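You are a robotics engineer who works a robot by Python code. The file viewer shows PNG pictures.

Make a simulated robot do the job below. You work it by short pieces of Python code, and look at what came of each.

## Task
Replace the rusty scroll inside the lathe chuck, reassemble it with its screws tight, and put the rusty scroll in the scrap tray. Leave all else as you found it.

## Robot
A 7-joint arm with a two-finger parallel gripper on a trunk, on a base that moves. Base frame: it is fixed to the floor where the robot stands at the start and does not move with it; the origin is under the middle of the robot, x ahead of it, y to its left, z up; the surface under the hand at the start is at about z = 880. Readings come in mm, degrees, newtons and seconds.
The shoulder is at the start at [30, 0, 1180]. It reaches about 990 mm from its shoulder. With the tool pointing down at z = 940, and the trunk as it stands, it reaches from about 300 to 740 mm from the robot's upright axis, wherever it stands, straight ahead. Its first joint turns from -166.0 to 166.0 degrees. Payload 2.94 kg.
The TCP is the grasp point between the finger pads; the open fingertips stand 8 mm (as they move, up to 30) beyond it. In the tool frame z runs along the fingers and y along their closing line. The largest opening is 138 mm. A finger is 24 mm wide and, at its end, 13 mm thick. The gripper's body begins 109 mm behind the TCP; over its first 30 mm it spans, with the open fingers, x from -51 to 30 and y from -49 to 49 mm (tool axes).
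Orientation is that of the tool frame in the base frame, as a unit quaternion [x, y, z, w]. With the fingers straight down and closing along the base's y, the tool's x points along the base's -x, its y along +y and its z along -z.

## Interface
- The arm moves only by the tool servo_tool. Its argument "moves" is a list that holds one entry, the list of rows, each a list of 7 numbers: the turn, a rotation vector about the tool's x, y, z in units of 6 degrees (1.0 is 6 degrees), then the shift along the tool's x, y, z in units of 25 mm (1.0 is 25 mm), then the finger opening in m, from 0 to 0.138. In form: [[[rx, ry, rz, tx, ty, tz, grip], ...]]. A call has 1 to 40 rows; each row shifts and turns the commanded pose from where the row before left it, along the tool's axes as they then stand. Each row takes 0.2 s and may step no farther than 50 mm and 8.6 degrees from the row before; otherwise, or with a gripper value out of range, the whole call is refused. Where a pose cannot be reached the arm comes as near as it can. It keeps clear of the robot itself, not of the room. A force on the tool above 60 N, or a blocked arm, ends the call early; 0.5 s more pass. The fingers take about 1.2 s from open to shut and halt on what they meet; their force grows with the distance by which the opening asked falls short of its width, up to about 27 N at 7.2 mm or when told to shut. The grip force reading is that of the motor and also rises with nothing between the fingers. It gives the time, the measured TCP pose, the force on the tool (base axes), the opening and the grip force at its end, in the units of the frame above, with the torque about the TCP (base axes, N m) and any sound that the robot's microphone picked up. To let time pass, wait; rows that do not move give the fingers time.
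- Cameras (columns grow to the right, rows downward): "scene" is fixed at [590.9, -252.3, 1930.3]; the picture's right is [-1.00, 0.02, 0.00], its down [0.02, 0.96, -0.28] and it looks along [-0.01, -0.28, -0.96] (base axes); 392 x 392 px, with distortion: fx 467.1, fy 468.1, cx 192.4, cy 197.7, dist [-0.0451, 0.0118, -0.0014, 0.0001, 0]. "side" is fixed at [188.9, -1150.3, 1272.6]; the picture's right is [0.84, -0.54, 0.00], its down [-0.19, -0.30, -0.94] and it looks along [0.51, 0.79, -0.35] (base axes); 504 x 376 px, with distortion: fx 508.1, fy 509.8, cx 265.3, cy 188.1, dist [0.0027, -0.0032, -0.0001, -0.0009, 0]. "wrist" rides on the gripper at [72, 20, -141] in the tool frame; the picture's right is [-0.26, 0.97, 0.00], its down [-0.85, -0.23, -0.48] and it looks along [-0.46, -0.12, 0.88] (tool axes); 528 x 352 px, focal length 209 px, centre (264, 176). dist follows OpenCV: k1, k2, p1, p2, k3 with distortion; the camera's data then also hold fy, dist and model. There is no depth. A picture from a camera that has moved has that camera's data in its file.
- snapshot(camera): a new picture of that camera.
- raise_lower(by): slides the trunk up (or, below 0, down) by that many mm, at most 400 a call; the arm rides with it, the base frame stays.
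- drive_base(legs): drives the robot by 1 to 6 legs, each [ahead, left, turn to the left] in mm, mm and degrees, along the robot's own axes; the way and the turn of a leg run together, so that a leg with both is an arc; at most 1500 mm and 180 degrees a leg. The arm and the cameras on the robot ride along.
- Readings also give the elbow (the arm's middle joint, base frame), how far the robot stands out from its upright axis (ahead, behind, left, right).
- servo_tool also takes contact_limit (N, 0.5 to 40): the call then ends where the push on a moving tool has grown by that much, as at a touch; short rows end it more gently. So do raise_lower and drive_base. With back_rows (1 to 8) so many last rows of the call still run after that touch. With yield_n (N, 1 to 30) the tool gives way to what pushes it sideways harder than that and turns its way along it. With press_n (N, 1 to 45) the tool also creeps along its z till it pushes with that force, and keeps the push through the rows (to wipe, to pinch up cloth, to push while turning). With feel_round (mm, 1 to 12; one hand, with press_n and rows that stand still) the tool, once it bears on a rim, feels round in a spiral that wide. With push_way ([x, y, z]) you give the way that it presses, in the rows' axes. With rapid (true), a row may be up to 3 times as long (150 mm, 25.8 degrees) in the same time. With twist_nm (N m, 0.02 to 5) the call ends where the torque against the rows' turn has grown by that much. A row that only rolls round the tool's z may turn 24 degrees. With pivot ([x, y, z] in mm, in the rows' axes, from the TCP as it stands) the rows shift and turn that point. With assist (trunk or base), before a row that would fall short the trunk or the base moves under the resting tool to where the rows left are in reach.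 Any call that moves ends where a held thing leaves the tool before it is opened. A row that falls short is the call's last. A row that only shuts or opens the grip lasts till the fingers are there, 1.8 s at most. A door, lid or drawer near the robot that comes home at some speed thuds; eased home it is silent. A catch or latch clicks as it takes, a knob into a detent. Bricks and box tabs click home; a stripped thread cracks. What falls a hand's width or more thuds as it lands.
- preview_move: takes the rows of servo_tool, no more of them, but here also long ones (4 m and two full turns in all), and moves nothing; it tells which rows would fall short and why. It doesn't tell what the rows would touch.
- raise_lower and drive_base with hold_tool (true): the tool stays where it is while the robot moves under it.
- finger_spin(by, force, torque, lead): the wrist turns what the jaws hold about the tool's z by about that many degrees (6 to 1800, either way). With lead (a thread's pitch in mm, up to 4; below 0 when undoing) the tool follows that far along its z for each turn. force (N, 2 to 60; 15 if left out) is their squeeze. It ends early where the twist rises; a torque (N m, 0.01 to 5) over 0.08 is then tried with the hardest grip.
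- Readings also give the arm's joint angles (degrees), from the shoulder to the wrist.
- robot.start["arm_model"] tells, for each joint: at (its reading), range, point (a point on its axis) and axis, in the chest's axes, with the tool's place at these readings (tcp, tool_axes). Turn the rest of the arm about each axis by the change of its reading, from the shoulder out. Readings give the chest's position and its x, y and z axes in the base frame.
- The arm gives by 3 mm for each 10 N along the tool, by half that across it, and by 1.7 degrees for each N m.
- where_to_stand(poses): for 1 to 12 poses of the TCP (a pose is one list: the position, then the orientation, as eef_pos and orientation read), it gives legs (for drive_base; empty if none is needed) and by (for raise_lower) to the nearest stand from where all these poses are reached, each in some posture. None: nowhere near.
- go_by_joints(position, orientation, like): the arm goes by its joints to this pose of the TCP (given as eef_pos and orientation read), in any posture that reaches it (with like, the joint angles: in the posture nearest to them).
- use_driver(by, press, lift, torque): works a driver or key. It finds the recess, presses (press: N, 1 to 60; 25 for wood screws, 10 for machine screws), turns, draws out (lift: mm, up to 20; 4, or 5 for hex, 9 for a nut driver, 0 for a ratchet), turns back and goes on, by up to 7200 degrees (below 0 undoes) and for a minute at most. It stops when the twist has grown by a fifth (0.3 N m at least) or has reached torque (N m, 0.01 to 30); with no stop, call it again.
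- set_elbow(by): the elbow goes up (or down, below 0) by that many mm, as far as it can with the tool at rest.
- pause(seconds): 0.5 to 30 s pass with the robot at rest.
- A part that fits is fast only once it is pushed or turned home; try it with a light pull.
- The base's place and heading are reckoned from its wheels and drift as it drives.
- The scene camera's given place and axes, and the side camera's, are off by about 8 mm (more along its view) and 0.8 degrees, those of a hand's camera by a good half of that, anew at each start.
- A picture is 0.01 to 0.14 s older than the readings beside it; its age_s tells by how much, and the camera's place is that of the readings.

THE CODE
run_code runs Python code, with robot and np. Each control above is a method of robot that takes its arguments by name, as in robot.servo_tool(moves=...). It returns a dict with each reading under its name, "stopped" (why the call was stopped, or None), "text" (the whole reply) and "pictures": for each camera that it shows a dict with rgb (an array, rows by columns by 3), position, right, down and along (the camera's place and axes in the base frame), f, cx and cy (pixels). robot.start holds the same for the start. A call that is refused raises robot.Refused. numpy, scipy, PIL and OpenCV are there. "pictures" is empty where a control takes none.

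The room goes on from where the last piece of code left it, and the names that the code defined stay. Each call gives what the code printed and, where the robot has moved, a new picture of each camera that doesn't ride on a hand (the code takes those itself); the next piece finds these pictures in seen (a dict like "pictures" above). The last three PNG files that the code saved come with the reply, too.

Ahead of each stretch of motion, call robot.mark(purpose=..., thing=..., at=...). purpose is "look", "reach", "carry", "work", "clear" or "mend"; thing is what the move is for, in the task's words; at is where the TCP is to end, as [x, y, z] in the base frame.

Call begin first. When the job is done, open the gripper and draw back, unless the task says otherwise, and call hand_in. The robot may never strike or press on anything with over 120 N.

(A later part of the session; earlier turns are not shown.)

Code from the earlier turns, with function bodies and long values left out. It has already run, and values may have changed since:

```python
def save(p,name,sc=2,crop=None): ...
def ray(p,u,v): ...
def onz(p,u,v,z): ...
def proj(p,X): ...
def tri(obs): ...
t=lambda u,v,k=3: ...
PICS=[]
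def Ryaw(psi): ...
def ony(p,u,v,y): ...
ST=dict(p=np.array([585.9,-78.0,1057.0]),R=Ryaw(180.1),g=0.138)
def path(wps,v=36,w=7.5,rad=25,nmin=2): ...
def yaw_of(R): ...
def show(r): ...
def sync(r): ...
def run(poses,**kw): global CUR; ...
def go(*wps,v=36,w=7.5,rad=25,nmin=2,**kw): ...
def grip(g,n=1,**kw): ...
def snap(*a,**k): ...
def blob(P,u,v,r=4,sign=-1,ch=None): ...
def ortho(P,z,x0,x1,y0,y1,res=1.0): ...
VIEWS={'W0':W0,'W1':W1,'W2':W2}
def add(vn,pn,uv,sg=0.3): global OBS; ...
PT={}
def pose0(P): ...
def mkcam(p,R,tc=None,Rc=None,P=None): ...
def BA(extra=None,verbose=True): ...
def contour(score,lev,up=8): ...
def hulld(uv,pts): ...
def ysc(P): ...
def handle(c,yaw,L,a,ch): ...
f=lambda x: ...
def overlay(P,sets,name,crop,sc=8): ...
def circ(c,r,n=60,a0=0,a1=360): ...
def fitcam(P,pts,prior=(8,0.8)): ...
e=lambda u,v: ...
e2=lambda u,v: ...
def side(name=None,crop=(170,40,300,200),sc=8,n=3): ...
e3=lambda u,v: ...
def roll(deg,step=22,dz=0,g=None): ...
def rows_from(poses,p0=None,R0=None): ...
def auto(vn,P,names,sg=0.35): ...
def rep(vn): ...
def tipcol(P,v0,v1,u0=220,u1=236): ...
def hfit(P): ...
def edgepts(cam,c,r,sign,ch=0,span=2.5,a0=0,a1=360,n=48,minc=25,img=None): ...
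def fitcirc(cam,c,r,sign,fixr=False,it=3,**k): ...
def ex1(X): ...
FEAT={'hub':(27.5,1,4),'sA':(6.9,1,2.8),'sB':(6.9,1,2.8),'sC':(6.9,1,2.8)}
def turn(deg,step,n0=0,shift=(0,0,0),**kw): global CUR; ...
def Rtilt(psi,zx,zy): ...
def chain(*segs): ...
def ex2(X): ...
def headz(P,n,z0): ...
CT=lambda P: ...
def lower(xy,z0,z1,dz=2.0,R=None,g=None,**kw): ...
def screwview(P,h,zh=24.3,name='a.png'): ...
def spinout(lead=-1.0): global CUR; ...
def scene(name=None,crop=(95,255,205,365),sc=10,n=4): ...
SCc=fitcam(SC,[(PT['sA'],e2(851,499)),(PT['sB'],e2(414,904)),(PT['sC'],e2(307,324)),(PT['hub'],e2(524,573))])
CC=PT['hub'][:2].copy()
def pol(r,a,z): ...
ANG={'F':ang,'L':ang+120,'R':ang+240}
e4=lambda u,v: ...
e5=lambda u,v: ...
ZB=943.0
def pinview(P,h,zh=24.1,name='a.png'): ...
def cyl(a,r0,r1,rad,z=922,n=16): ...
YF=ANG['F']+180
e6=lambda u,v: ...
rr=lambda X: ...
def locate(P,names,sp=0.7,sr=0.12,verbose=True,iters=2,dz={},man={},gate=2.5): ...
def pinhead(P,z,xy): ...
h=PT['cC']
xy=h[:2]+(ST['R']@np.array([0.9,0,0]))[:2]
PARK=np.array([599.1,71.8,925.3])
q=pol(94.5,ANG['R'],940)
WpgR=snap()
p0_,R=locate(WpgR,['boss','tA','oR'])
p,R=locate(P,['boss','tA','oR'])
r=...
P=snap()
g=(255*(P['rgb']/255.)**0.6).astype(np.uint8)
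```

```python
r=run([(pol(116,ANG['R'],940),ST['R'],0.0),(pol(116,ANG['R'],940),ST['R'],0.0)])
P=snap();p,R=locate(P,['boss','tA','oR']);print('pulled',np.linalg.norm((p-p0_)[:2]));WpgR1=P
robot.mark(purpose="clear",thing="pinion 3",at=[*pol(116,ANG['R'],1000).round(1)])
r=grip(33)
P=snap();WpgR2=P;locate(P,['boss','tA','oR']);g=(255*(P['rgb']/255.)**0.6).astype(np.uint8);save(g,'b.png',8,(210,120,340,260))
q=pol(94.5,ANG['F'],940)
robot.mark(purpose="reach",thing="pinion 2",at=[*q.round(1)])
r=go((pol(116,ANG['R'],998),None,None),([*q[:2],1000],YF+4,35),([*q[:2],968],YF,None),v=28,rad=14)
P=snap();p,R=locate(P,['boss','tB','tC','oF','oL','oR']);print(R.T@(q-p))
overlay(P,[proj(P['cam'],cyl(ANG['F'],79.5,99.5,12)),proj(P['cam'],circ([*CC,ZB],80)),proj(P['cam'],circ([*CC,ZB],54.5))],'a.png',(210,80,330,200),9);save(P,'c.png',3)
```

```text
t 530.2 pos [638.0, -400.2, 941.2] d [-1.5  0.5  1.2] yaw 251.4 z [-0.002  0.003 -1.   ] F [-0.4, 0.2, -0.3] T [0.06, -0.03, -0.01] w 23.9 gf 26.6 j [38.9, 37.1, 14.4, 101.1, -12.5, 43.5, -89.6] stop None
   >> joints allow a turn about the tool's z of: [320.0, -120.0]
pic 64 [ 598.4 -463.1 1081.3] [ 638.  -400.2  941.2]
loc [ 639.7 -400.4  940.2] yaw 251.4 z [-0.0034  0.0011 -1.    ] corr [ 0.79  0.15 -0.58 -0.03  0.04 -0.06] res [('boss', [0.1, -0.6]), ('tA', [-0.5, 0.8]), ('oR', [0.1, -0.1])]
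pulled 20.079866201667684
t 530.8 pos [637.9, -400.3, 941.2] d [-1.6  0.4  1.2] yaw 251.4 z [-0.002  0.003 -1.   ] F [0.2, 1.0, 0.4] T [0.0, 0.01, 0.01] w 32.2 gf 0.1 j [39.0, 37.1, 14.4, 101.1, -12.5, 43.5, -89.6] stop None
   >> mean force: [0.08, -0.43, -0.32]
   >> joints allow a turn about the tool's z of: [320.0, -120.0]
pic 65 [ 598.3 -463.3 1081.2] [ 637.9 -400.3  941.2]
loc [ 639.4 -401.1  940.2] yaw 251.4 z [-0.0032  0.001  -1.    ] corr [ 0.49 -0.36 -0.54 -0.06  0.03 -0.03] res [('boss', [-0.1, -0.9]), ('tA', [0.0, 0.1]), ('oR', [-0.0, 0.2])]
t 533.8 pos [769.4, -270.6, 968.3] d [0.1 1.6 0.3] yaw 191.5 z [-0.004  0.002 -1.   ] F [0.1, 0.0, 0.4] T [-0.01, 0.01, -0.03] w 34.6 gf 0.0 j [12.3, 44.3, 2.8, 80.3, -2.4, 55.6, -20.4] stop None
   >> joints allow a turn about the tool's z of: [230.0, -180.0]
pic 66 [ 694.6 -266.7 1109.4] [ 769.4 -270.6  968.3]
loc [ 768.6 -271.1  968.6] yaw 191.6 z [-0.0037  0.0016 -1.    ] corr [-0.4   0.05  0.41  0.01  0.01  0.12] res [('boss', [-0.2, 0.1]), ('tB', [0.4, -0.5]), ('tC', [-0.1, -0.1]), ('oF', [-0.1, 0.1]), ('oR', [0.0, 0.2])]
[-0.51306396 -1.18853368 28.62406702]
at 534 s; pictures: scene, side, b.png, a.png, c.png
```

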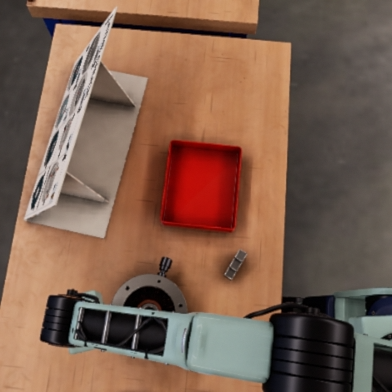

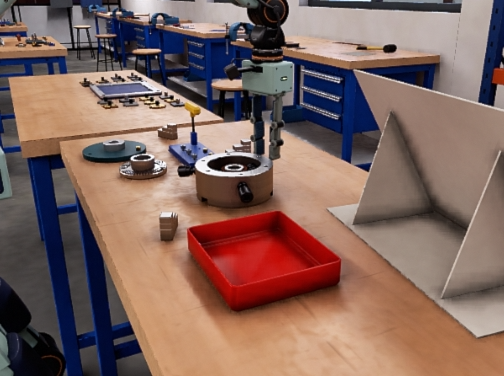

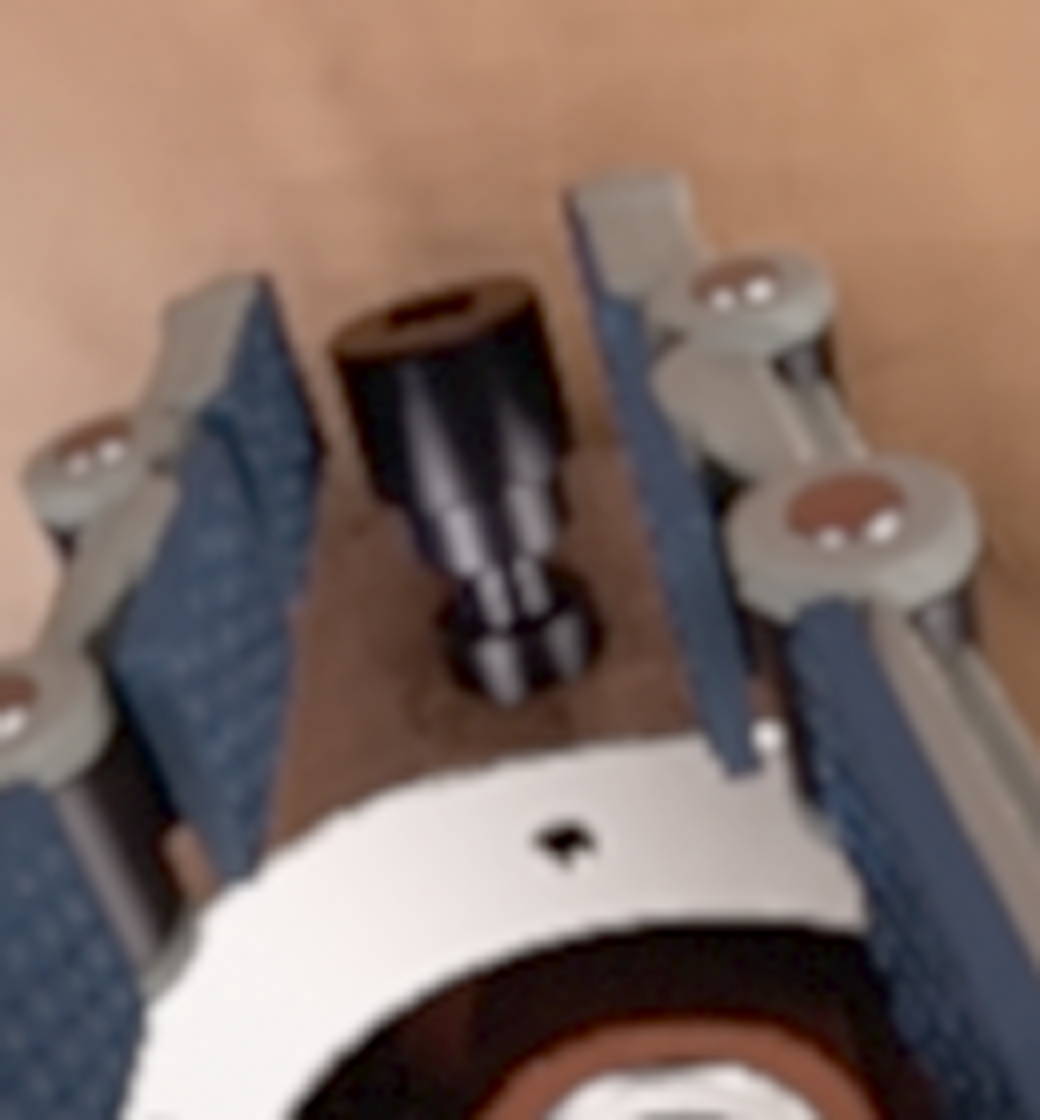

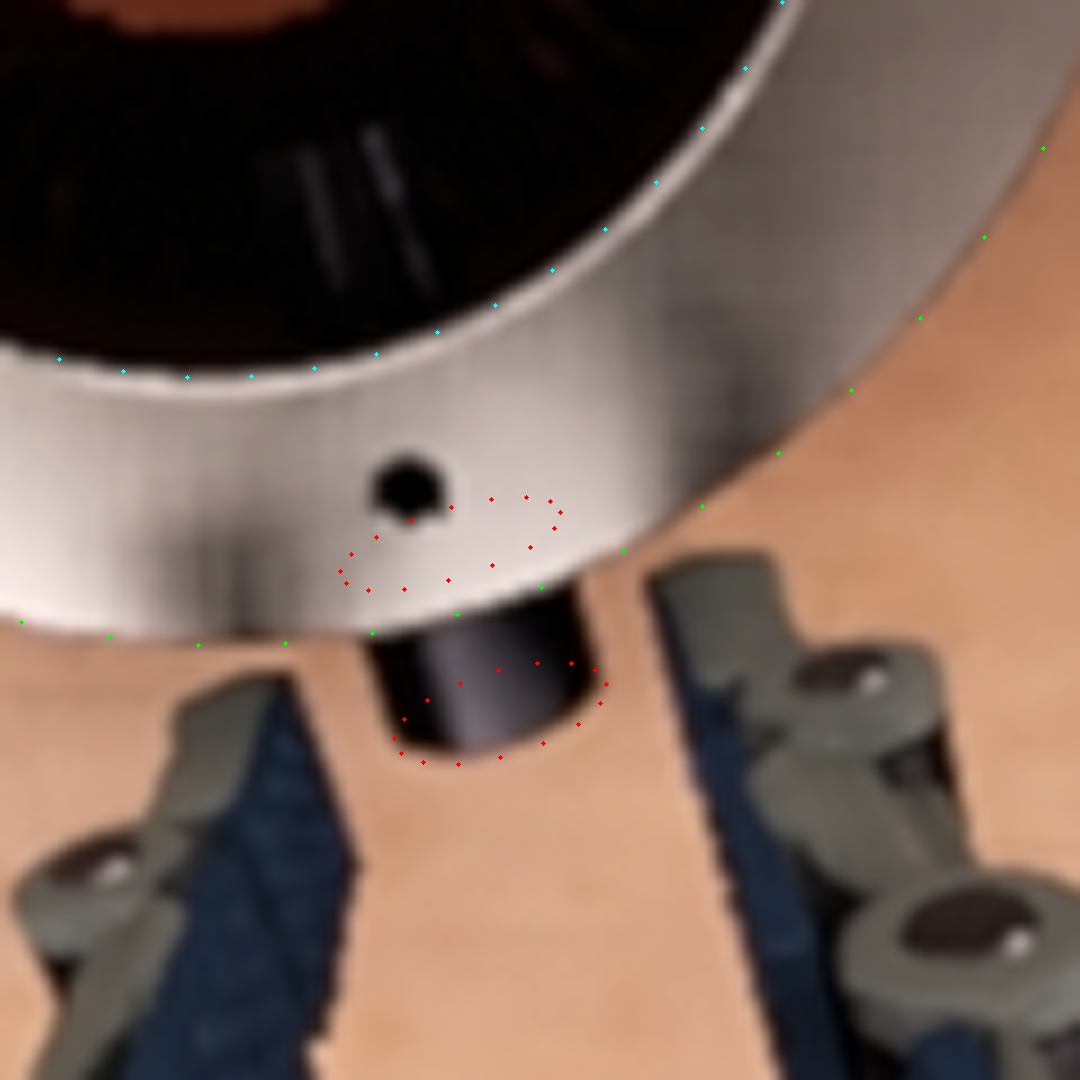

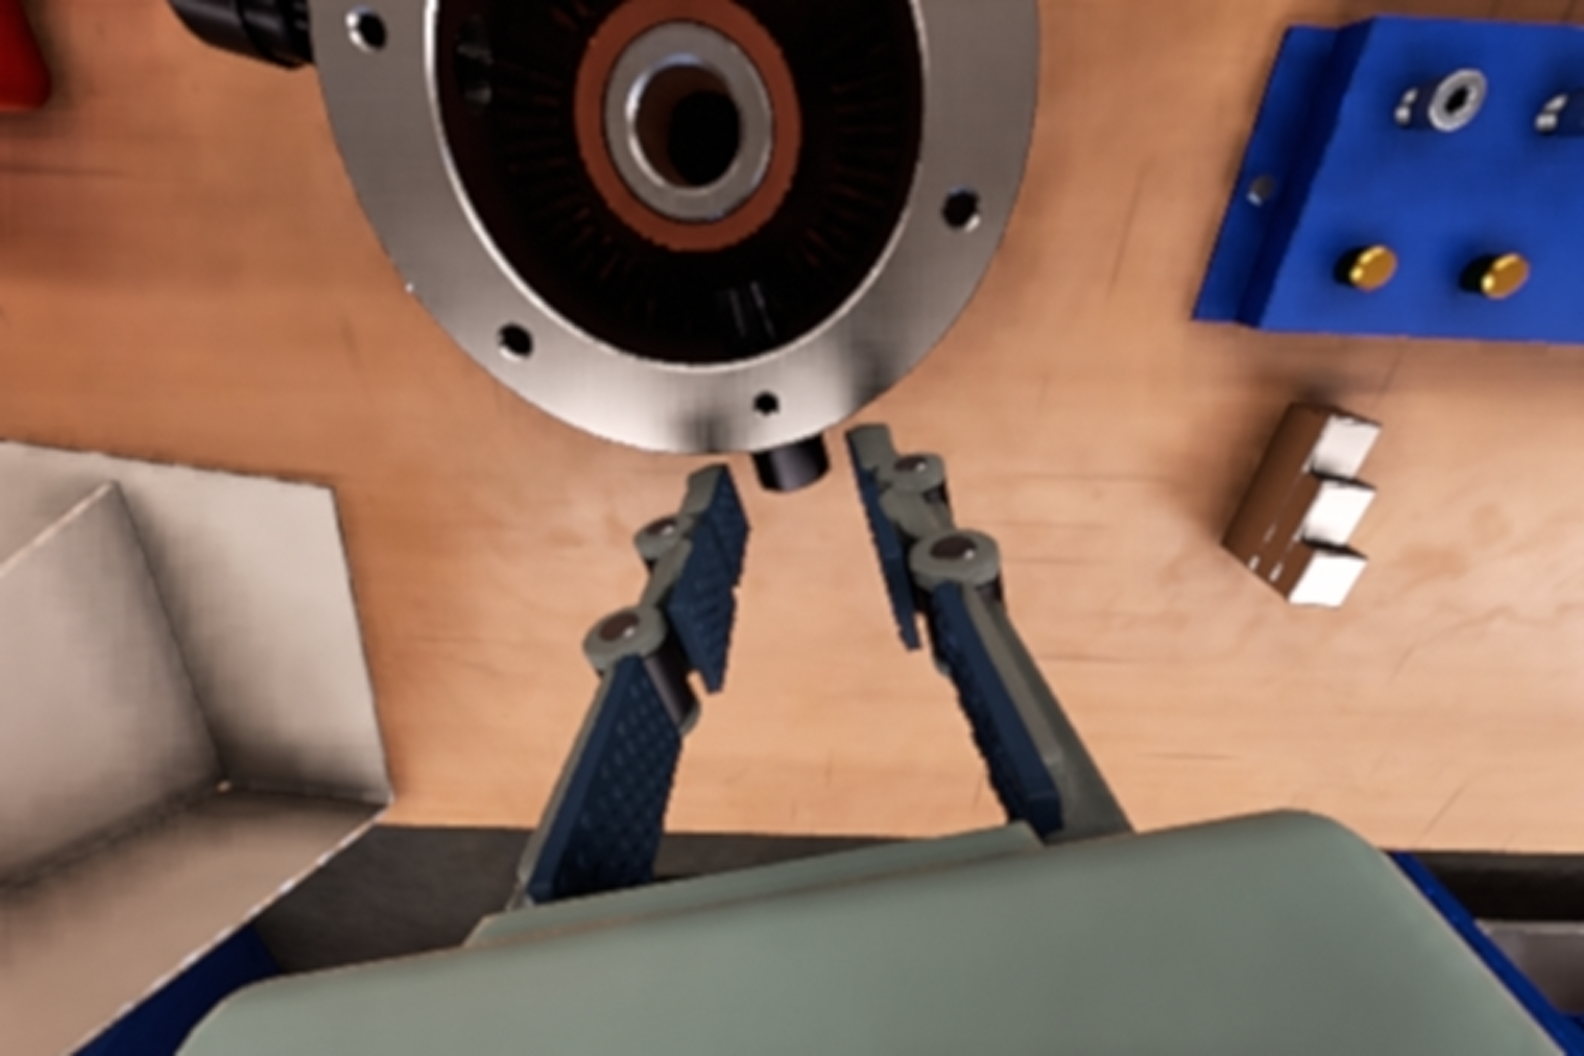

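```python
ST['p']=ST['p']+0.5*(p-ST['p'])
r=go((q,YF,33),v=9,contact_limit=6)
r=grip(0)
WpgF=snap();p0_,R=locate(WpgF,['boss','tB','tC','oF']);print(R.T@(q-p0_))
robot.mark(purpose="work",thing="pinion 2",at=[*pol(115.3,ANG['F'],940).round(1)])
r=go((pol(115.3,ANG['F'],940),None,None),v=4,contact_limit=14)
P=snap();p,R=locate(P,['tB','tC','oF']);print('pulled',np.linalg.norm((p-p0_)[:2]));WpgF1=P
g=(255*np.clip(P['rgb']/255.*2,0,1)**0.6).astype(np.uint8);save(g,'a.png',7,(170,10,330,190))
```

```text
t 535.4 pos [768.5, -272.6, 939.9] d [-0.8 -0.4 -0.1] yaw 191.6 z [-0.004  0.002 -1.   ] F [-0.7, -0.5, -0.4] T [0.0, 0.01, -0.03] w 33.4 gf 0.0 j [12.4, 46.8, 2.7, 80.9, -2.5, 52.7, -20.5] stop None
   >> joints allow a turn about the tool's z of: [230.0, -180.0]
t 536.2 pos [768.4, -272.6, 939.9] d [-0.9 -0.4 -0.1] yaw 191.6 z [-0.004  0.002 -1.   ] F [0.3, -0.2, -0.7] T [0.02, 0.03, -0.02] w 24.2 gf 26.7 j [12.4, 46.8, 2.7, 80.9, -2.5, 52.7, -20.5] stop None
   >> mean force: [-0.46, 0.1, -0.04]
   >> joints allow a turn about the tool's z of: [230.0, -180.0]
pic 67 [ 695.4 -268.6 1081.6] [ 768.4 -272.6  939.9]
loc [ 768.  -272.7  940.7] yaw 191.6 z [-0.0052  0.0012 -1.    ] corr [-0.76  0.41  0.66  0.02 -0.    0.04] res [('boss', [-0.1, 1.0]), ('tB', [0.6, -0.8]), ('tC', [-0.1, -0.1]), ('oF', [-0.3, 0.1])]
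[-1.28746691  0.25696384  0.70773811]
t 538.0 pos [790.0, -268.2, 939.1] d [ 0.4 -0.1 -0.9] yaw 191.6 z [-0.006  0.001 -1.   ] F [-0.6, -0.1, -0.3] T [-0.03, 0.04, 0.0] w 24.2 gf 27.4 j [11.5, 49.8, 2.7, 74.9, -2.5, 55.6, -19.8] stop None
   >> joints allow a turn about the tool's z of: [220.0, -180.0]
pic 68 [ 715.4 -262.8 1082.2] [ 790.  -268.2  939.1]
loc [ 789.3 -268.   940.5] yaw 191.5 z [-0.0064  0.0012 -1.    ] corr [-0.25 -0.12  0.61 -0.03  0.01 -0.11] res [('tB', [-0.1, 0.1]), ('tC', [-0.3, -0.6]), ('oF', [0.5, 0.4])]
pulled 21.731215816598446
at 538 s; pictures: scene, side, a.png
```

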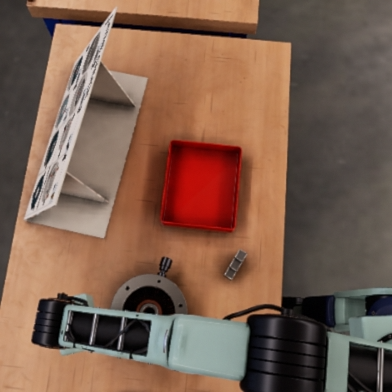

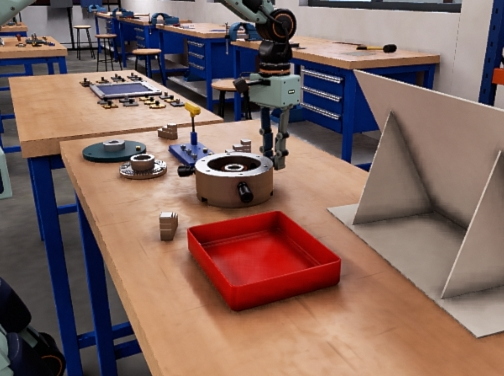

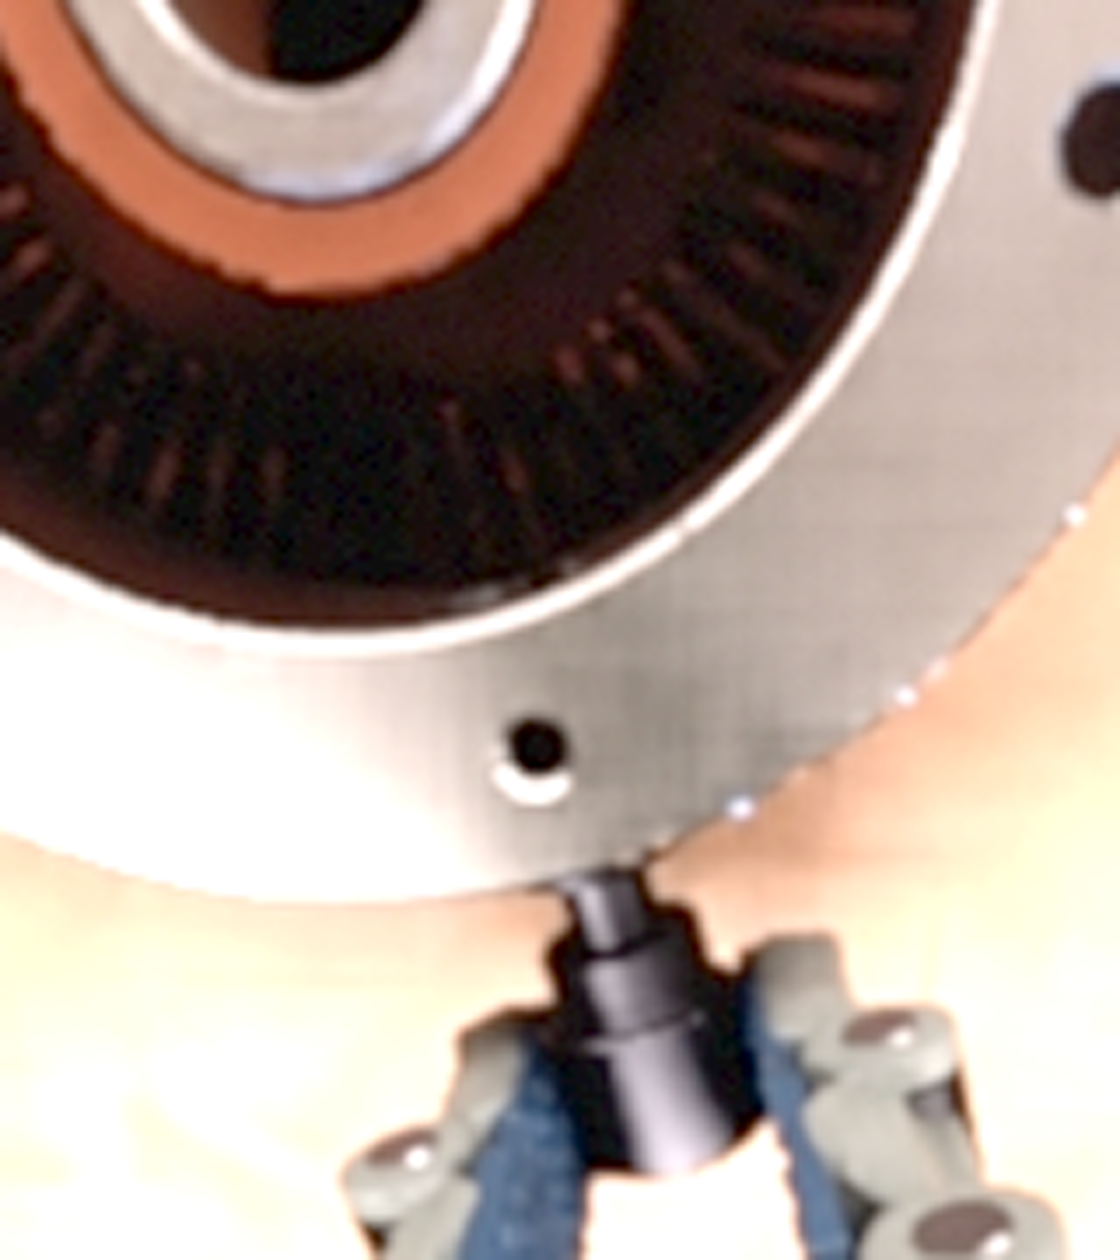

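```python
robot.mark(purpose="clear",thing="pinion 2",at=[*pol(115.3,ANG['F'],1000).round(1)])
r=grip(33)
P=snap();WpgF2=P;locate(P,['tB','tC','oF'])
for i in (24,29,34):locate(PICS[i],['p1','p2','p3','b1'],verbose=False)
obs=[]
for Q in (PICS[24],PICS[29],VIEWS['W6'],VIEWS['W4'],VIEWS['W1']):
    c=fitcirc(Q['cam'],[566,-57,912],19.3,-1,span=4.5,ch=2,it=4);obs.append((Q['cam'],*proj(Q['cam'],c[0])[0]));print(c)
print(tri(obs))
X=tri(obs)[0]
for Q in (PICS[24],PICS[29],VIEWS['W6'],VIEWS['W4']):print(fitcirc(Q['cam'],X,19.3,-1,span=3,ch=2))
Q=PICS[29];overlay(Q,[proj(Q['cam'],circ(X,27,30)),proj(Q['cam'],circ([*X[:2],889],27,30)),proj(Q['cam'],circ([*X[:2],878],54,50)),proj(Q['cam'],circ([*X[:2],886],54,50))],'a.png',(315,100,440,210),9)
```

```text
t 538.6 pos [790.2, -268.1, 939.2] d [ 0.6 -0.  -0.8] yaw 191.6 z [ 0.004  0.    -1.   ] F [-0.8, -0.4, 0.3] T [-0.01, 0.02, 0.02] w 32.4 gf 0.0 j [11.5, 49.5, 2.8, 75.7, -2.5, 54.8, -19.8] stop None
   >> mean force: [-0.42, -0.18, 0.02]
   >> joints allow a turn about the tool's z of: [220.0, -180.0]
pic 69 [ 715.  -263.4 1079.7] [ 790.2 -268.1  939.2]
loc [ 789.9 -268.4  940.2] yaw 191.4 z [ 0.0028  0.     -1.    ] corr [-0.23 -0.12  1.15 -0.04  0.02 -0.21] res [('tB', [-0.1, 0.2]), ('tC', [-0.5, -1.0]), ('oF', [1.1, 0.4])]
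(array([563.37967729, -56.5516933 , 912.        ]), np.float64(19.72385460782905), np.float64(0.2500617493746624), 48)
(array([562.95887973, -57.09896521, 912.        ]), np.float64(20.112759572142), np.float64(0.20318674273478976), 48)
(array([564.21644345, -56.4749165 , 912.        ]), np.float64(19.26961691844094), np.float64(0.25211757322225026), 48)
(array([564.01327727, -57.27999603, 912.        ]), np.float64(19.465031363879135), np.float64(0.1847379381503984), 48)
(array([563.72489323, -57.60393897, 912.        ]), np.float64(19.482175622640757), np.float64(0.11178482848949756), 47)
(array([564. , -57.2, 912.7]), [0.3, 0.5, 0.8, 0.4, 0.6])
(array([563.92129203, -56.96610776, 912.7       ]), np.float64(19.631345734062645), np.float64(0.27148667411099225), 48)
(array([563.85507137, -57.44277603, 912.7       ]), np.float64(19.71872765100408), np.float64(0.2751815397615722), 48)
(array([564.6186841 , -56.70854057, 912.7       ]), np.float64(19.223372725514864), np.float64(0.2749703120843918), 48)
(array([564.34190161, -57.47662175, 912.7       ]), np.float64(19.424725760627968), np.float64(0.17674419344836423), 48)
at 539 s; pictures: scene, side, a.png
```

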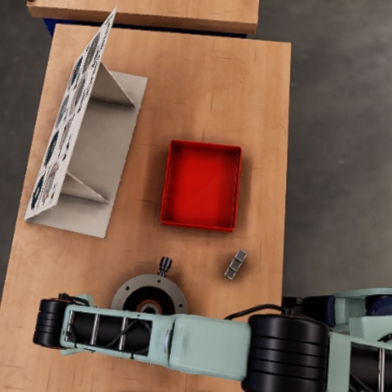

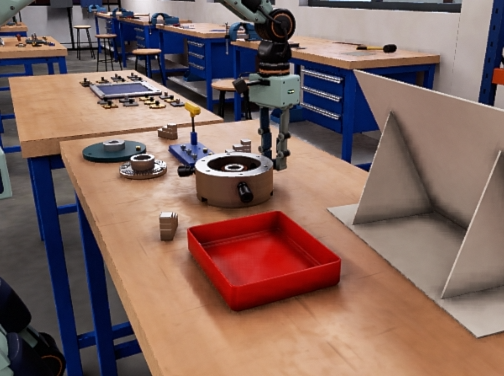

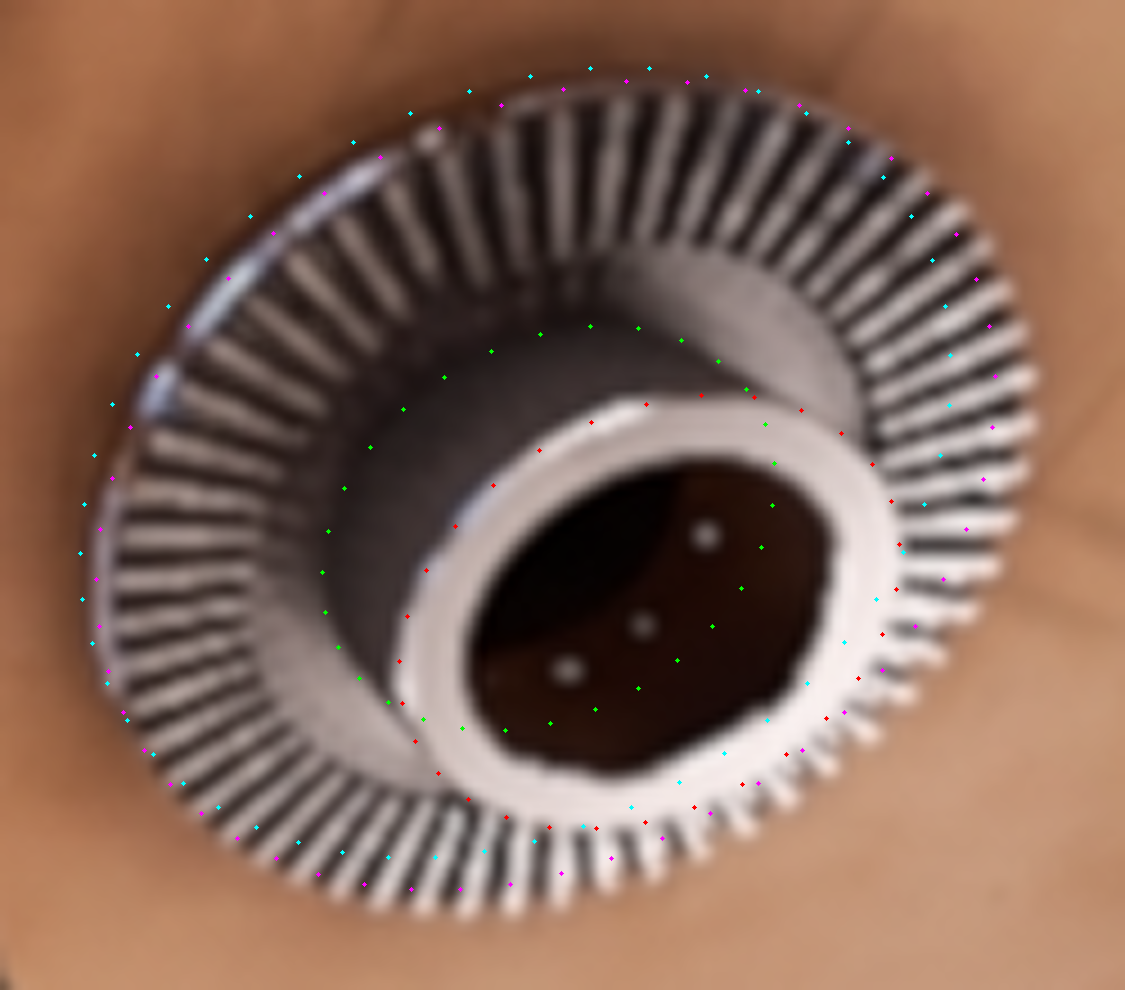

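```python
PT['new']=np.array([564.0,-57.2,912.7])
ST['p']=np.array([789.8,-268.2,940.0])
robot.mark(purpose="reach",thing="rusty scroll",at=[*CC.round(1),949.5])
r=go(([789.8,-268.2,1000],None,None),([*CC,1002],190,63),([*CC,982],190,63),v=24,rad=14)
P=snap('w.png',3);FEAT['oldhub']=(27,1,3,0);PT['oldhub']=np.r_[CC,934]
p,R=locate(P,['boss','tA','tC','oL','oR','b1']);print(R.T@(PT['boss']-p));print(fitcirc(P['cam'],PT['oldhub'],27,1,span=3))
```

```text
t 541.3 pos [674.9, -290.5, 983.8] d [-1.7  0.3  1.8] yaw 190.3 z [ 0.  0. -1.] F [-0.4, 0.4, 0.5] T [-0.03, -0.02, 0.01] w 63.0 gf 0.1 j [16.5, 31.3, 2.3, 101.6, -1.7, 47.2, -23.6] stop None
   >> joints allow a turn about the tool's z of: [240.0, -190.0]
pic 70 [ 601.5 -284.2 1123.9] [ 674.9 -290.5  983.8]
loc [ 675.8 -290.9  982.6] yaw 190.2 z [-2.e-04 -5.e-04 -1.e+00] corr [ 0.44 -0.21 -0.72 -0.02 -0.02 -0.11] res [('boss', [0.2, -0.3]), ('tA', [-0.3, 0.0]), ('oL', [0.1, 0.2]), ('oR', [0.2, -0.1]), ('b1', [-0.2, 0.2])]
[-0.82558282  0.06105141 48.61207834]
(array([ 676.73901195, -290.92716087,  934.        ]), np.float64(27.022995285850406), np.float64(0.10859632926644736), 48)
at 541 s; pictures: scene, side, w.png
```

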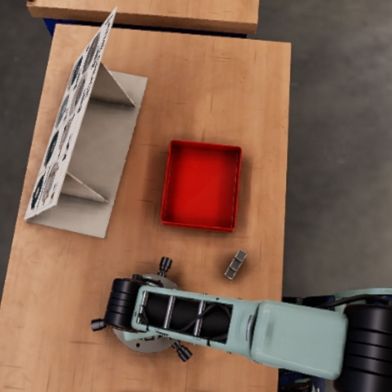

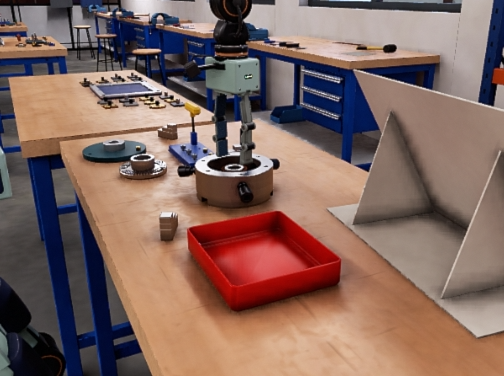

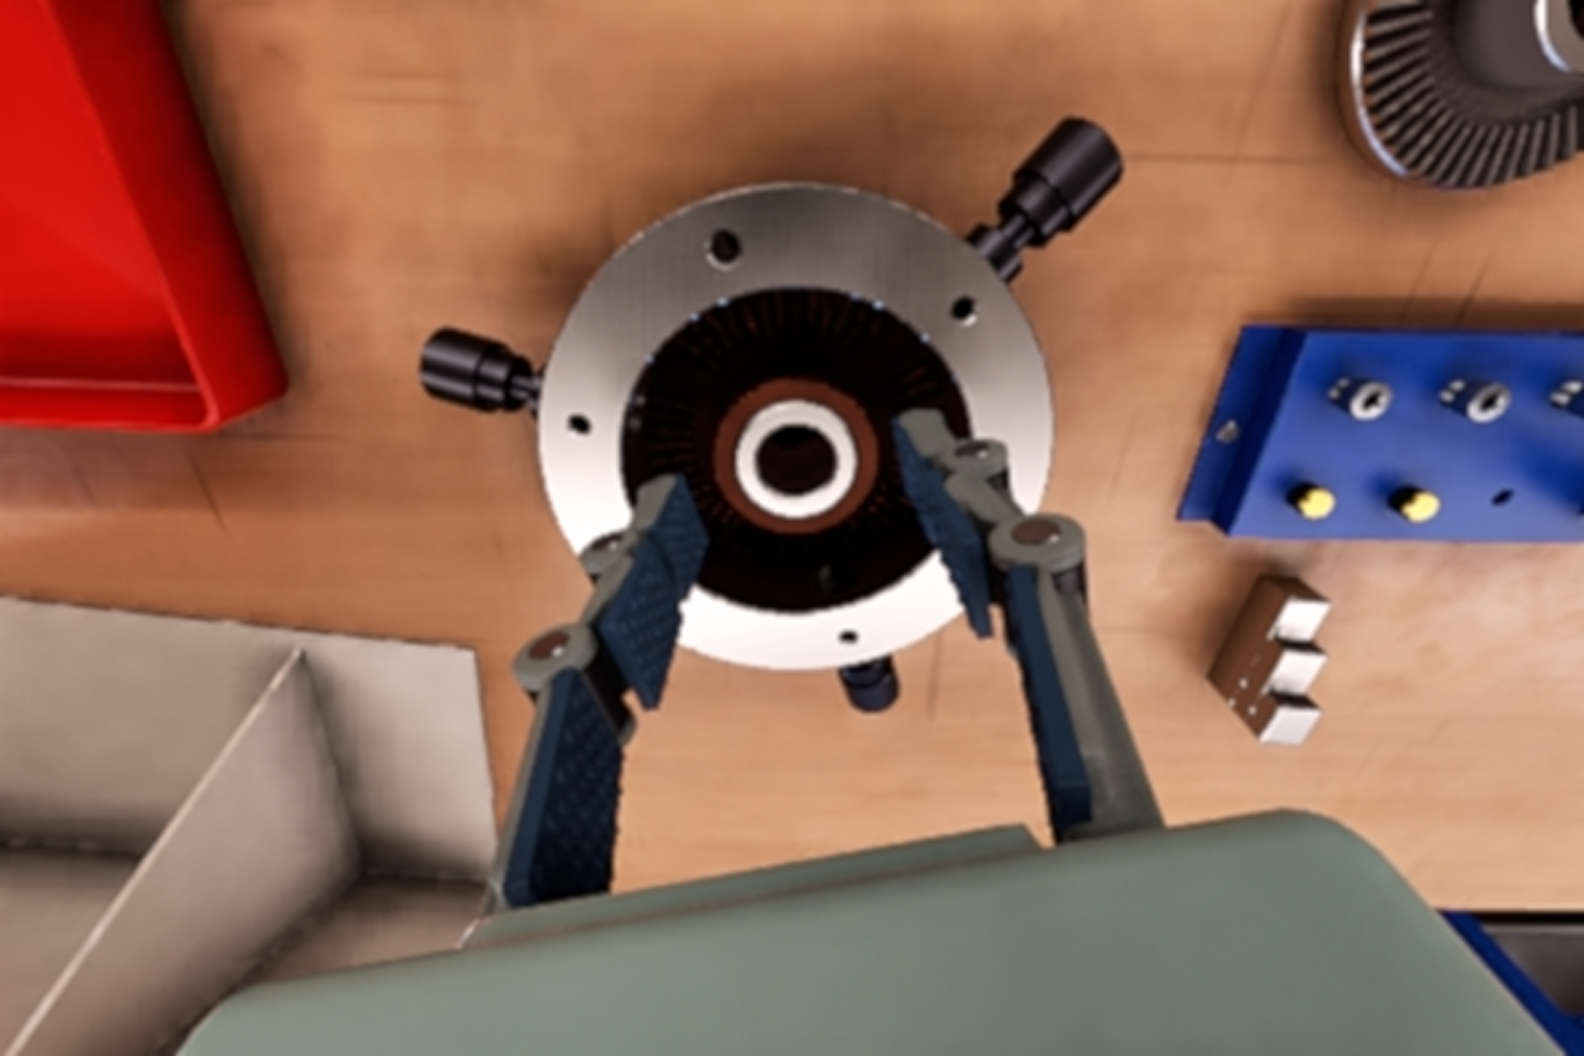

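```python
W70=P
ST['p']=ST['p']+0.6*(p-ST['p'])
r=go(([*CC,949.5],190,62),v=8,contact_limit=6)
r=grip(0)
Wold=snap();p,R=locate(Wold,['boss','tA','oL','oR','b1']);print(R.T@(PT['boss']-p));OLD=(p.copy(),R.copy())
robot.mark(purpose="carry",thing="rusty scroll",at=[558,-570,935])
r=go(([*CC,1012],None,None),v=5,contact_limit=20)
P=snap('w.png',3);S=side('a.png',(170,105,290,215),9)
```

```text
t 543.2 pos [675.7, -290.1, 949.8] d [-0.9  0.7  0.3] yaw 190.3 z [-0.002 -0.    -1.   ] F [-0.3, 0.2, -0.1] T [-0.02, 0.0, 0.0] w 62.2 gf 0.1 j [16.3, 34.7, 2.2, 102.2, -1.8, 43.2, -23.3] stop None
   >> joints allow a turn about the tool's z of: [240.0, -190.0]
t 544.1 pos [675.7, -290.2, 949.8] d [-0.9  0.6  0.3] yaw 190.3 z [-0.002 -0.    -1.   ] F [0.2, -0.9, 0.6] T [0.3, 0.05, 0.09] w 54.1 gf 27.2 j [16.3, 34.7, 2.2, 102.2, -1.8, 43.2, -23.3] stop None
   >> mean force: [-0.11, -0.68, -0.05]
   >> joints allow a turn about the tool's z of: [240.0, -190.0]
pic 71 [ 602.8 -284.8 1091.7] [ 675.7 -290.2  949.8]
loc [ 676.8 -290.4  949.5] yaw 190.4 z [-0.0027  0.0016 -1.    ] corr [ 0.5   0.58 -0.66  0.13  0.06  0.12] res [('boss', [-0.2, -0.9]), ('tA', [0.1, 0.4]), ('oL', [-0.2, 0.6]), ('oR', [0.1, -0.1]), ('b1', [0.6, -0.5])]
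[ 0.26125429 -0.38528269 15.52587952]
t 547.4 pos [678.2, -289.6, 1010.6] d [ 1.6  1.2 -1.4] yaw 190.3 z [-0.002 -0.    -1.   ] F [-0.3, 0.0, -8.8] T [0.0, -0.04, 0.01] w 54.1 gf 26.5 j [16.4, 28.8, 2.4, 100.0, -1.5, 51.3, -23.6] stop None
   >> joints allow a turn about the tool's z of: [240.0, -190.0]
pic 72 [ 603.6 -284.6 1151.9] [ 678.2 -289.6 1010.6]
at 547 s; pictures: scene, side, w.png, a.png
```

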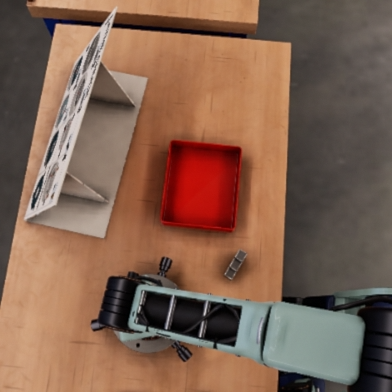

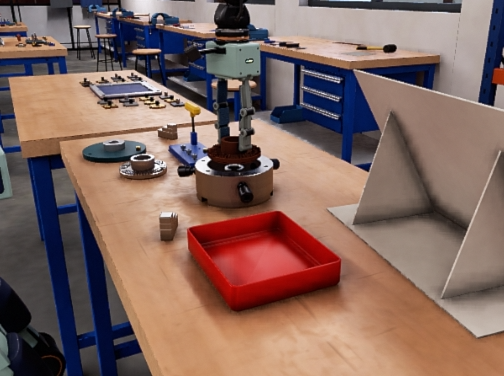

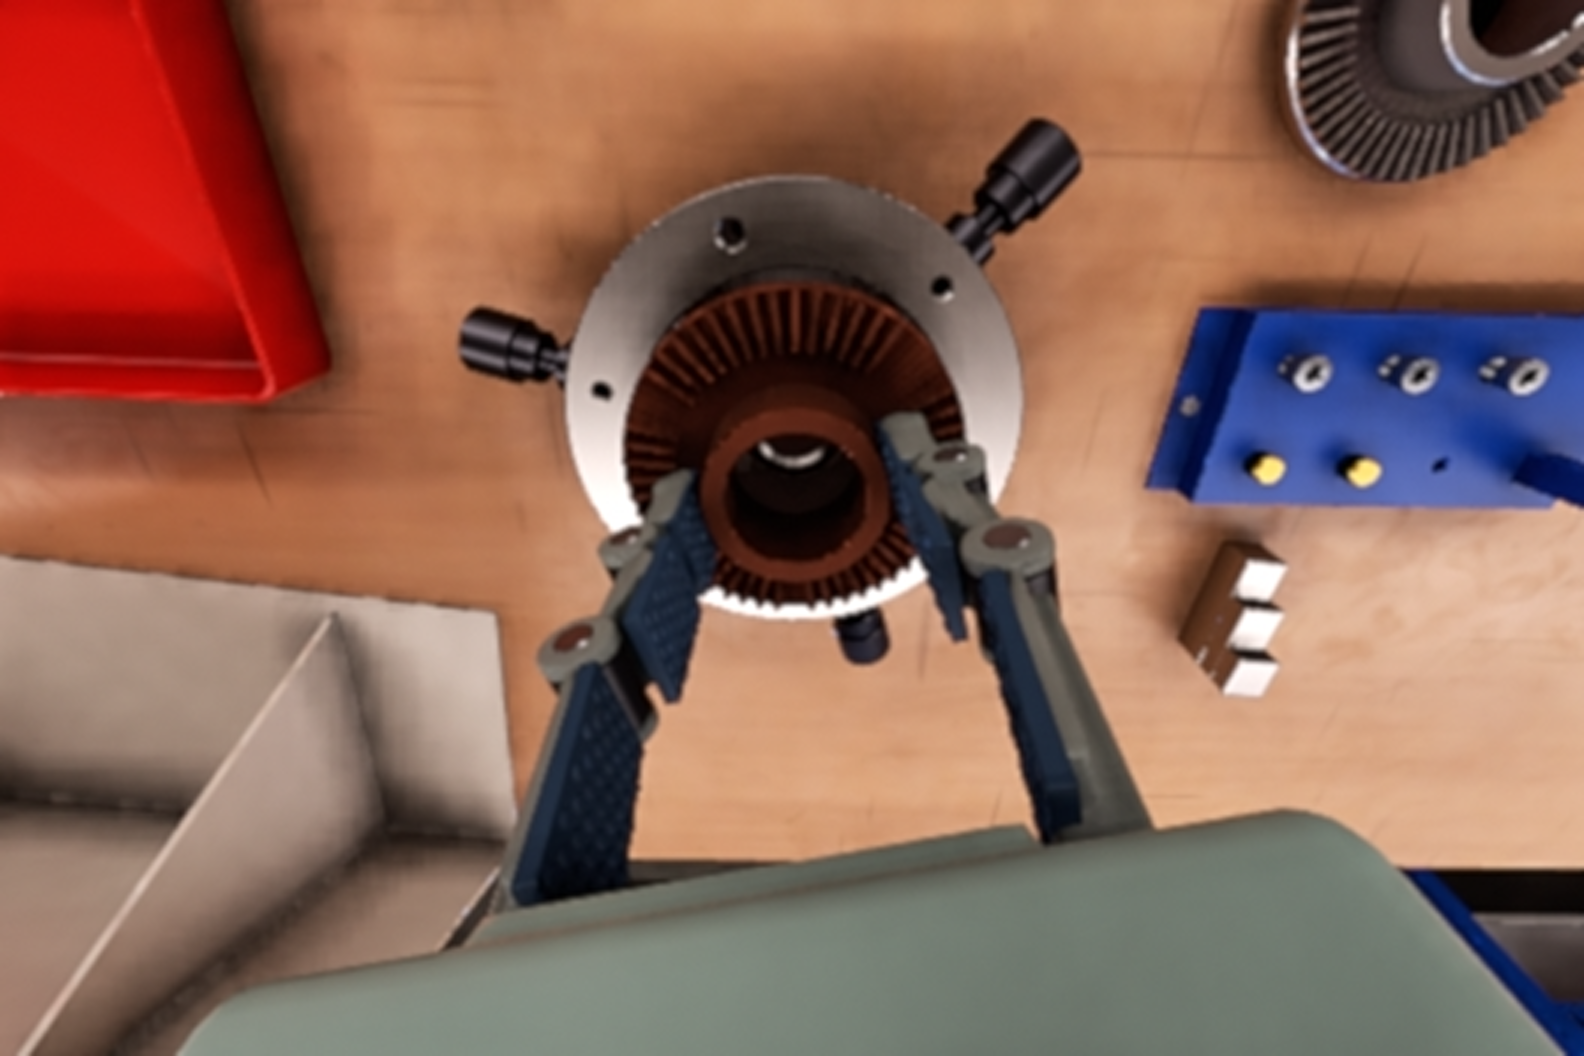

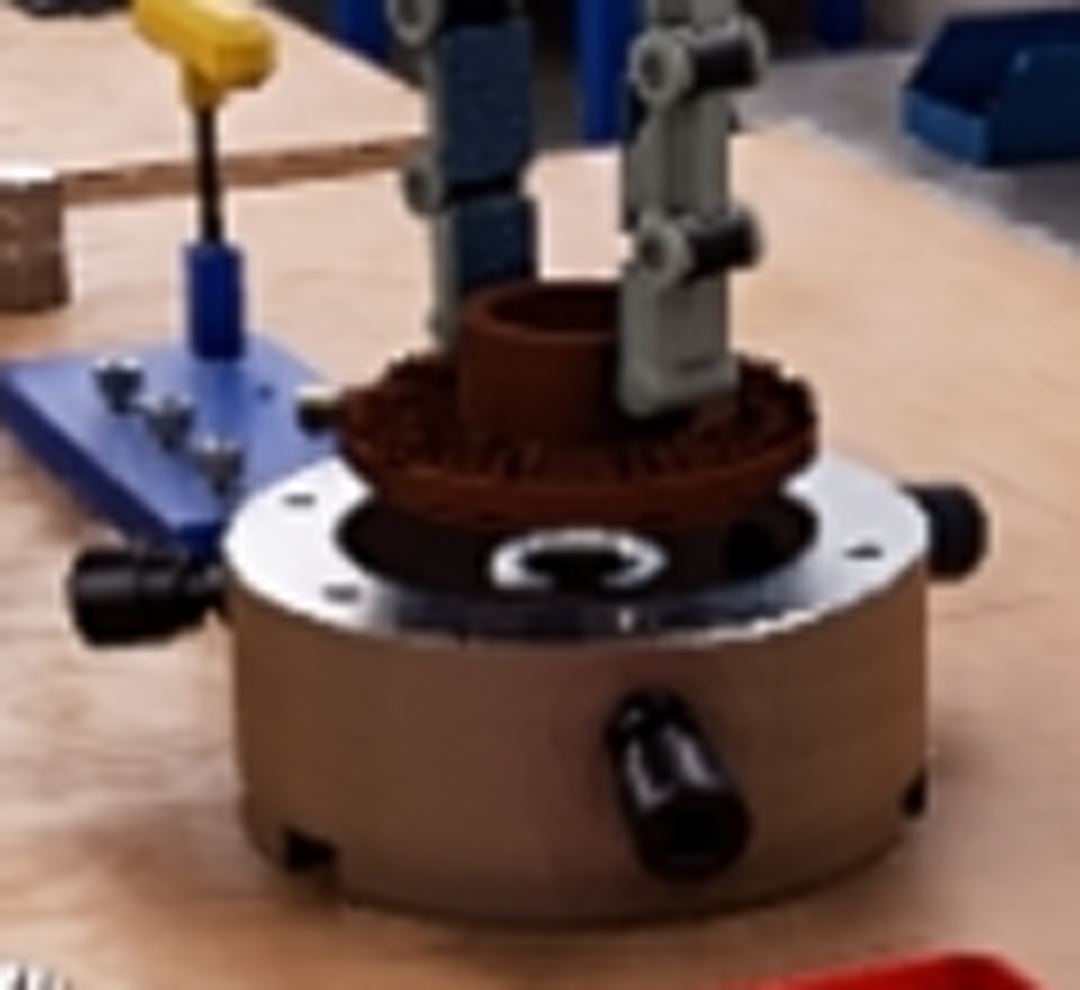

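```python
cs=np.array([onz(SCc,*t(*uv),917) for uv in((703,692),(484,666),(725,441),(513,422))]);TC=cs.mean(0)[:2];print(cs.round(),TC)
r=go(([655,-345,1018],195,None),([*TC,1010],205,None),([*TC,944],205,None),v=26,rad=30)
r=lower(TC,941,922,dz=2.4,contact_limit=6)
P=snap('w.png',3)
```

```text
[[ 489. -465.  917.]
 [ 651. -488.  917.]
 [ 463. -663.  917.]
 [ 627. -682.  917.]] [ 557.38475307 -574.33946857]
t 551.8 pos [557.8, -574.5, 945.7] d [ 0.4 -0.2  1.7] yaw 205.2 z [-0.002 -0.002 -1.   ] F [-0.4, -0.6, -8.0] T [0.02, -0.02, 0.02] w 54.1 gf 27.0 j [49.2, 41.0, 1.0, 90.8, -1.1, 48.1, -72.7] stop None
   >> joints allow a turn about the tool's z of: [290.0, -140.0]
t 553.7 pos [558.6, -575.6, 934.6] d [ 1.2 -1.3 12.6] yaw 205.2 z [-0.002 -0.002 -1.   ] F [0.5, 0.5, -7.4] T [-0.01, 0.0, -0.01] w 54.1 gf 26.9 j [49.1, 42.2, 1.0, 91.0, -1.2, 46.7, -72.6] stop stopped in row 7: the force on the tool changed by as much as was asked; the commanded pose now lies on the row's line, as far along as the tool got
   >> joints allow a turn about the tool's z of: [290.0, -140.0]
   >> stopped in row 7: the force on the tool changed by as much as was asked; the commanded pose now lies on the row's line, as far along as the tool got
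pic 73 [ 485.1 -587.2 1074.4] [ 558.6 -575.6  934.6]
at 554 s; pictures: scene, side, w.png
```

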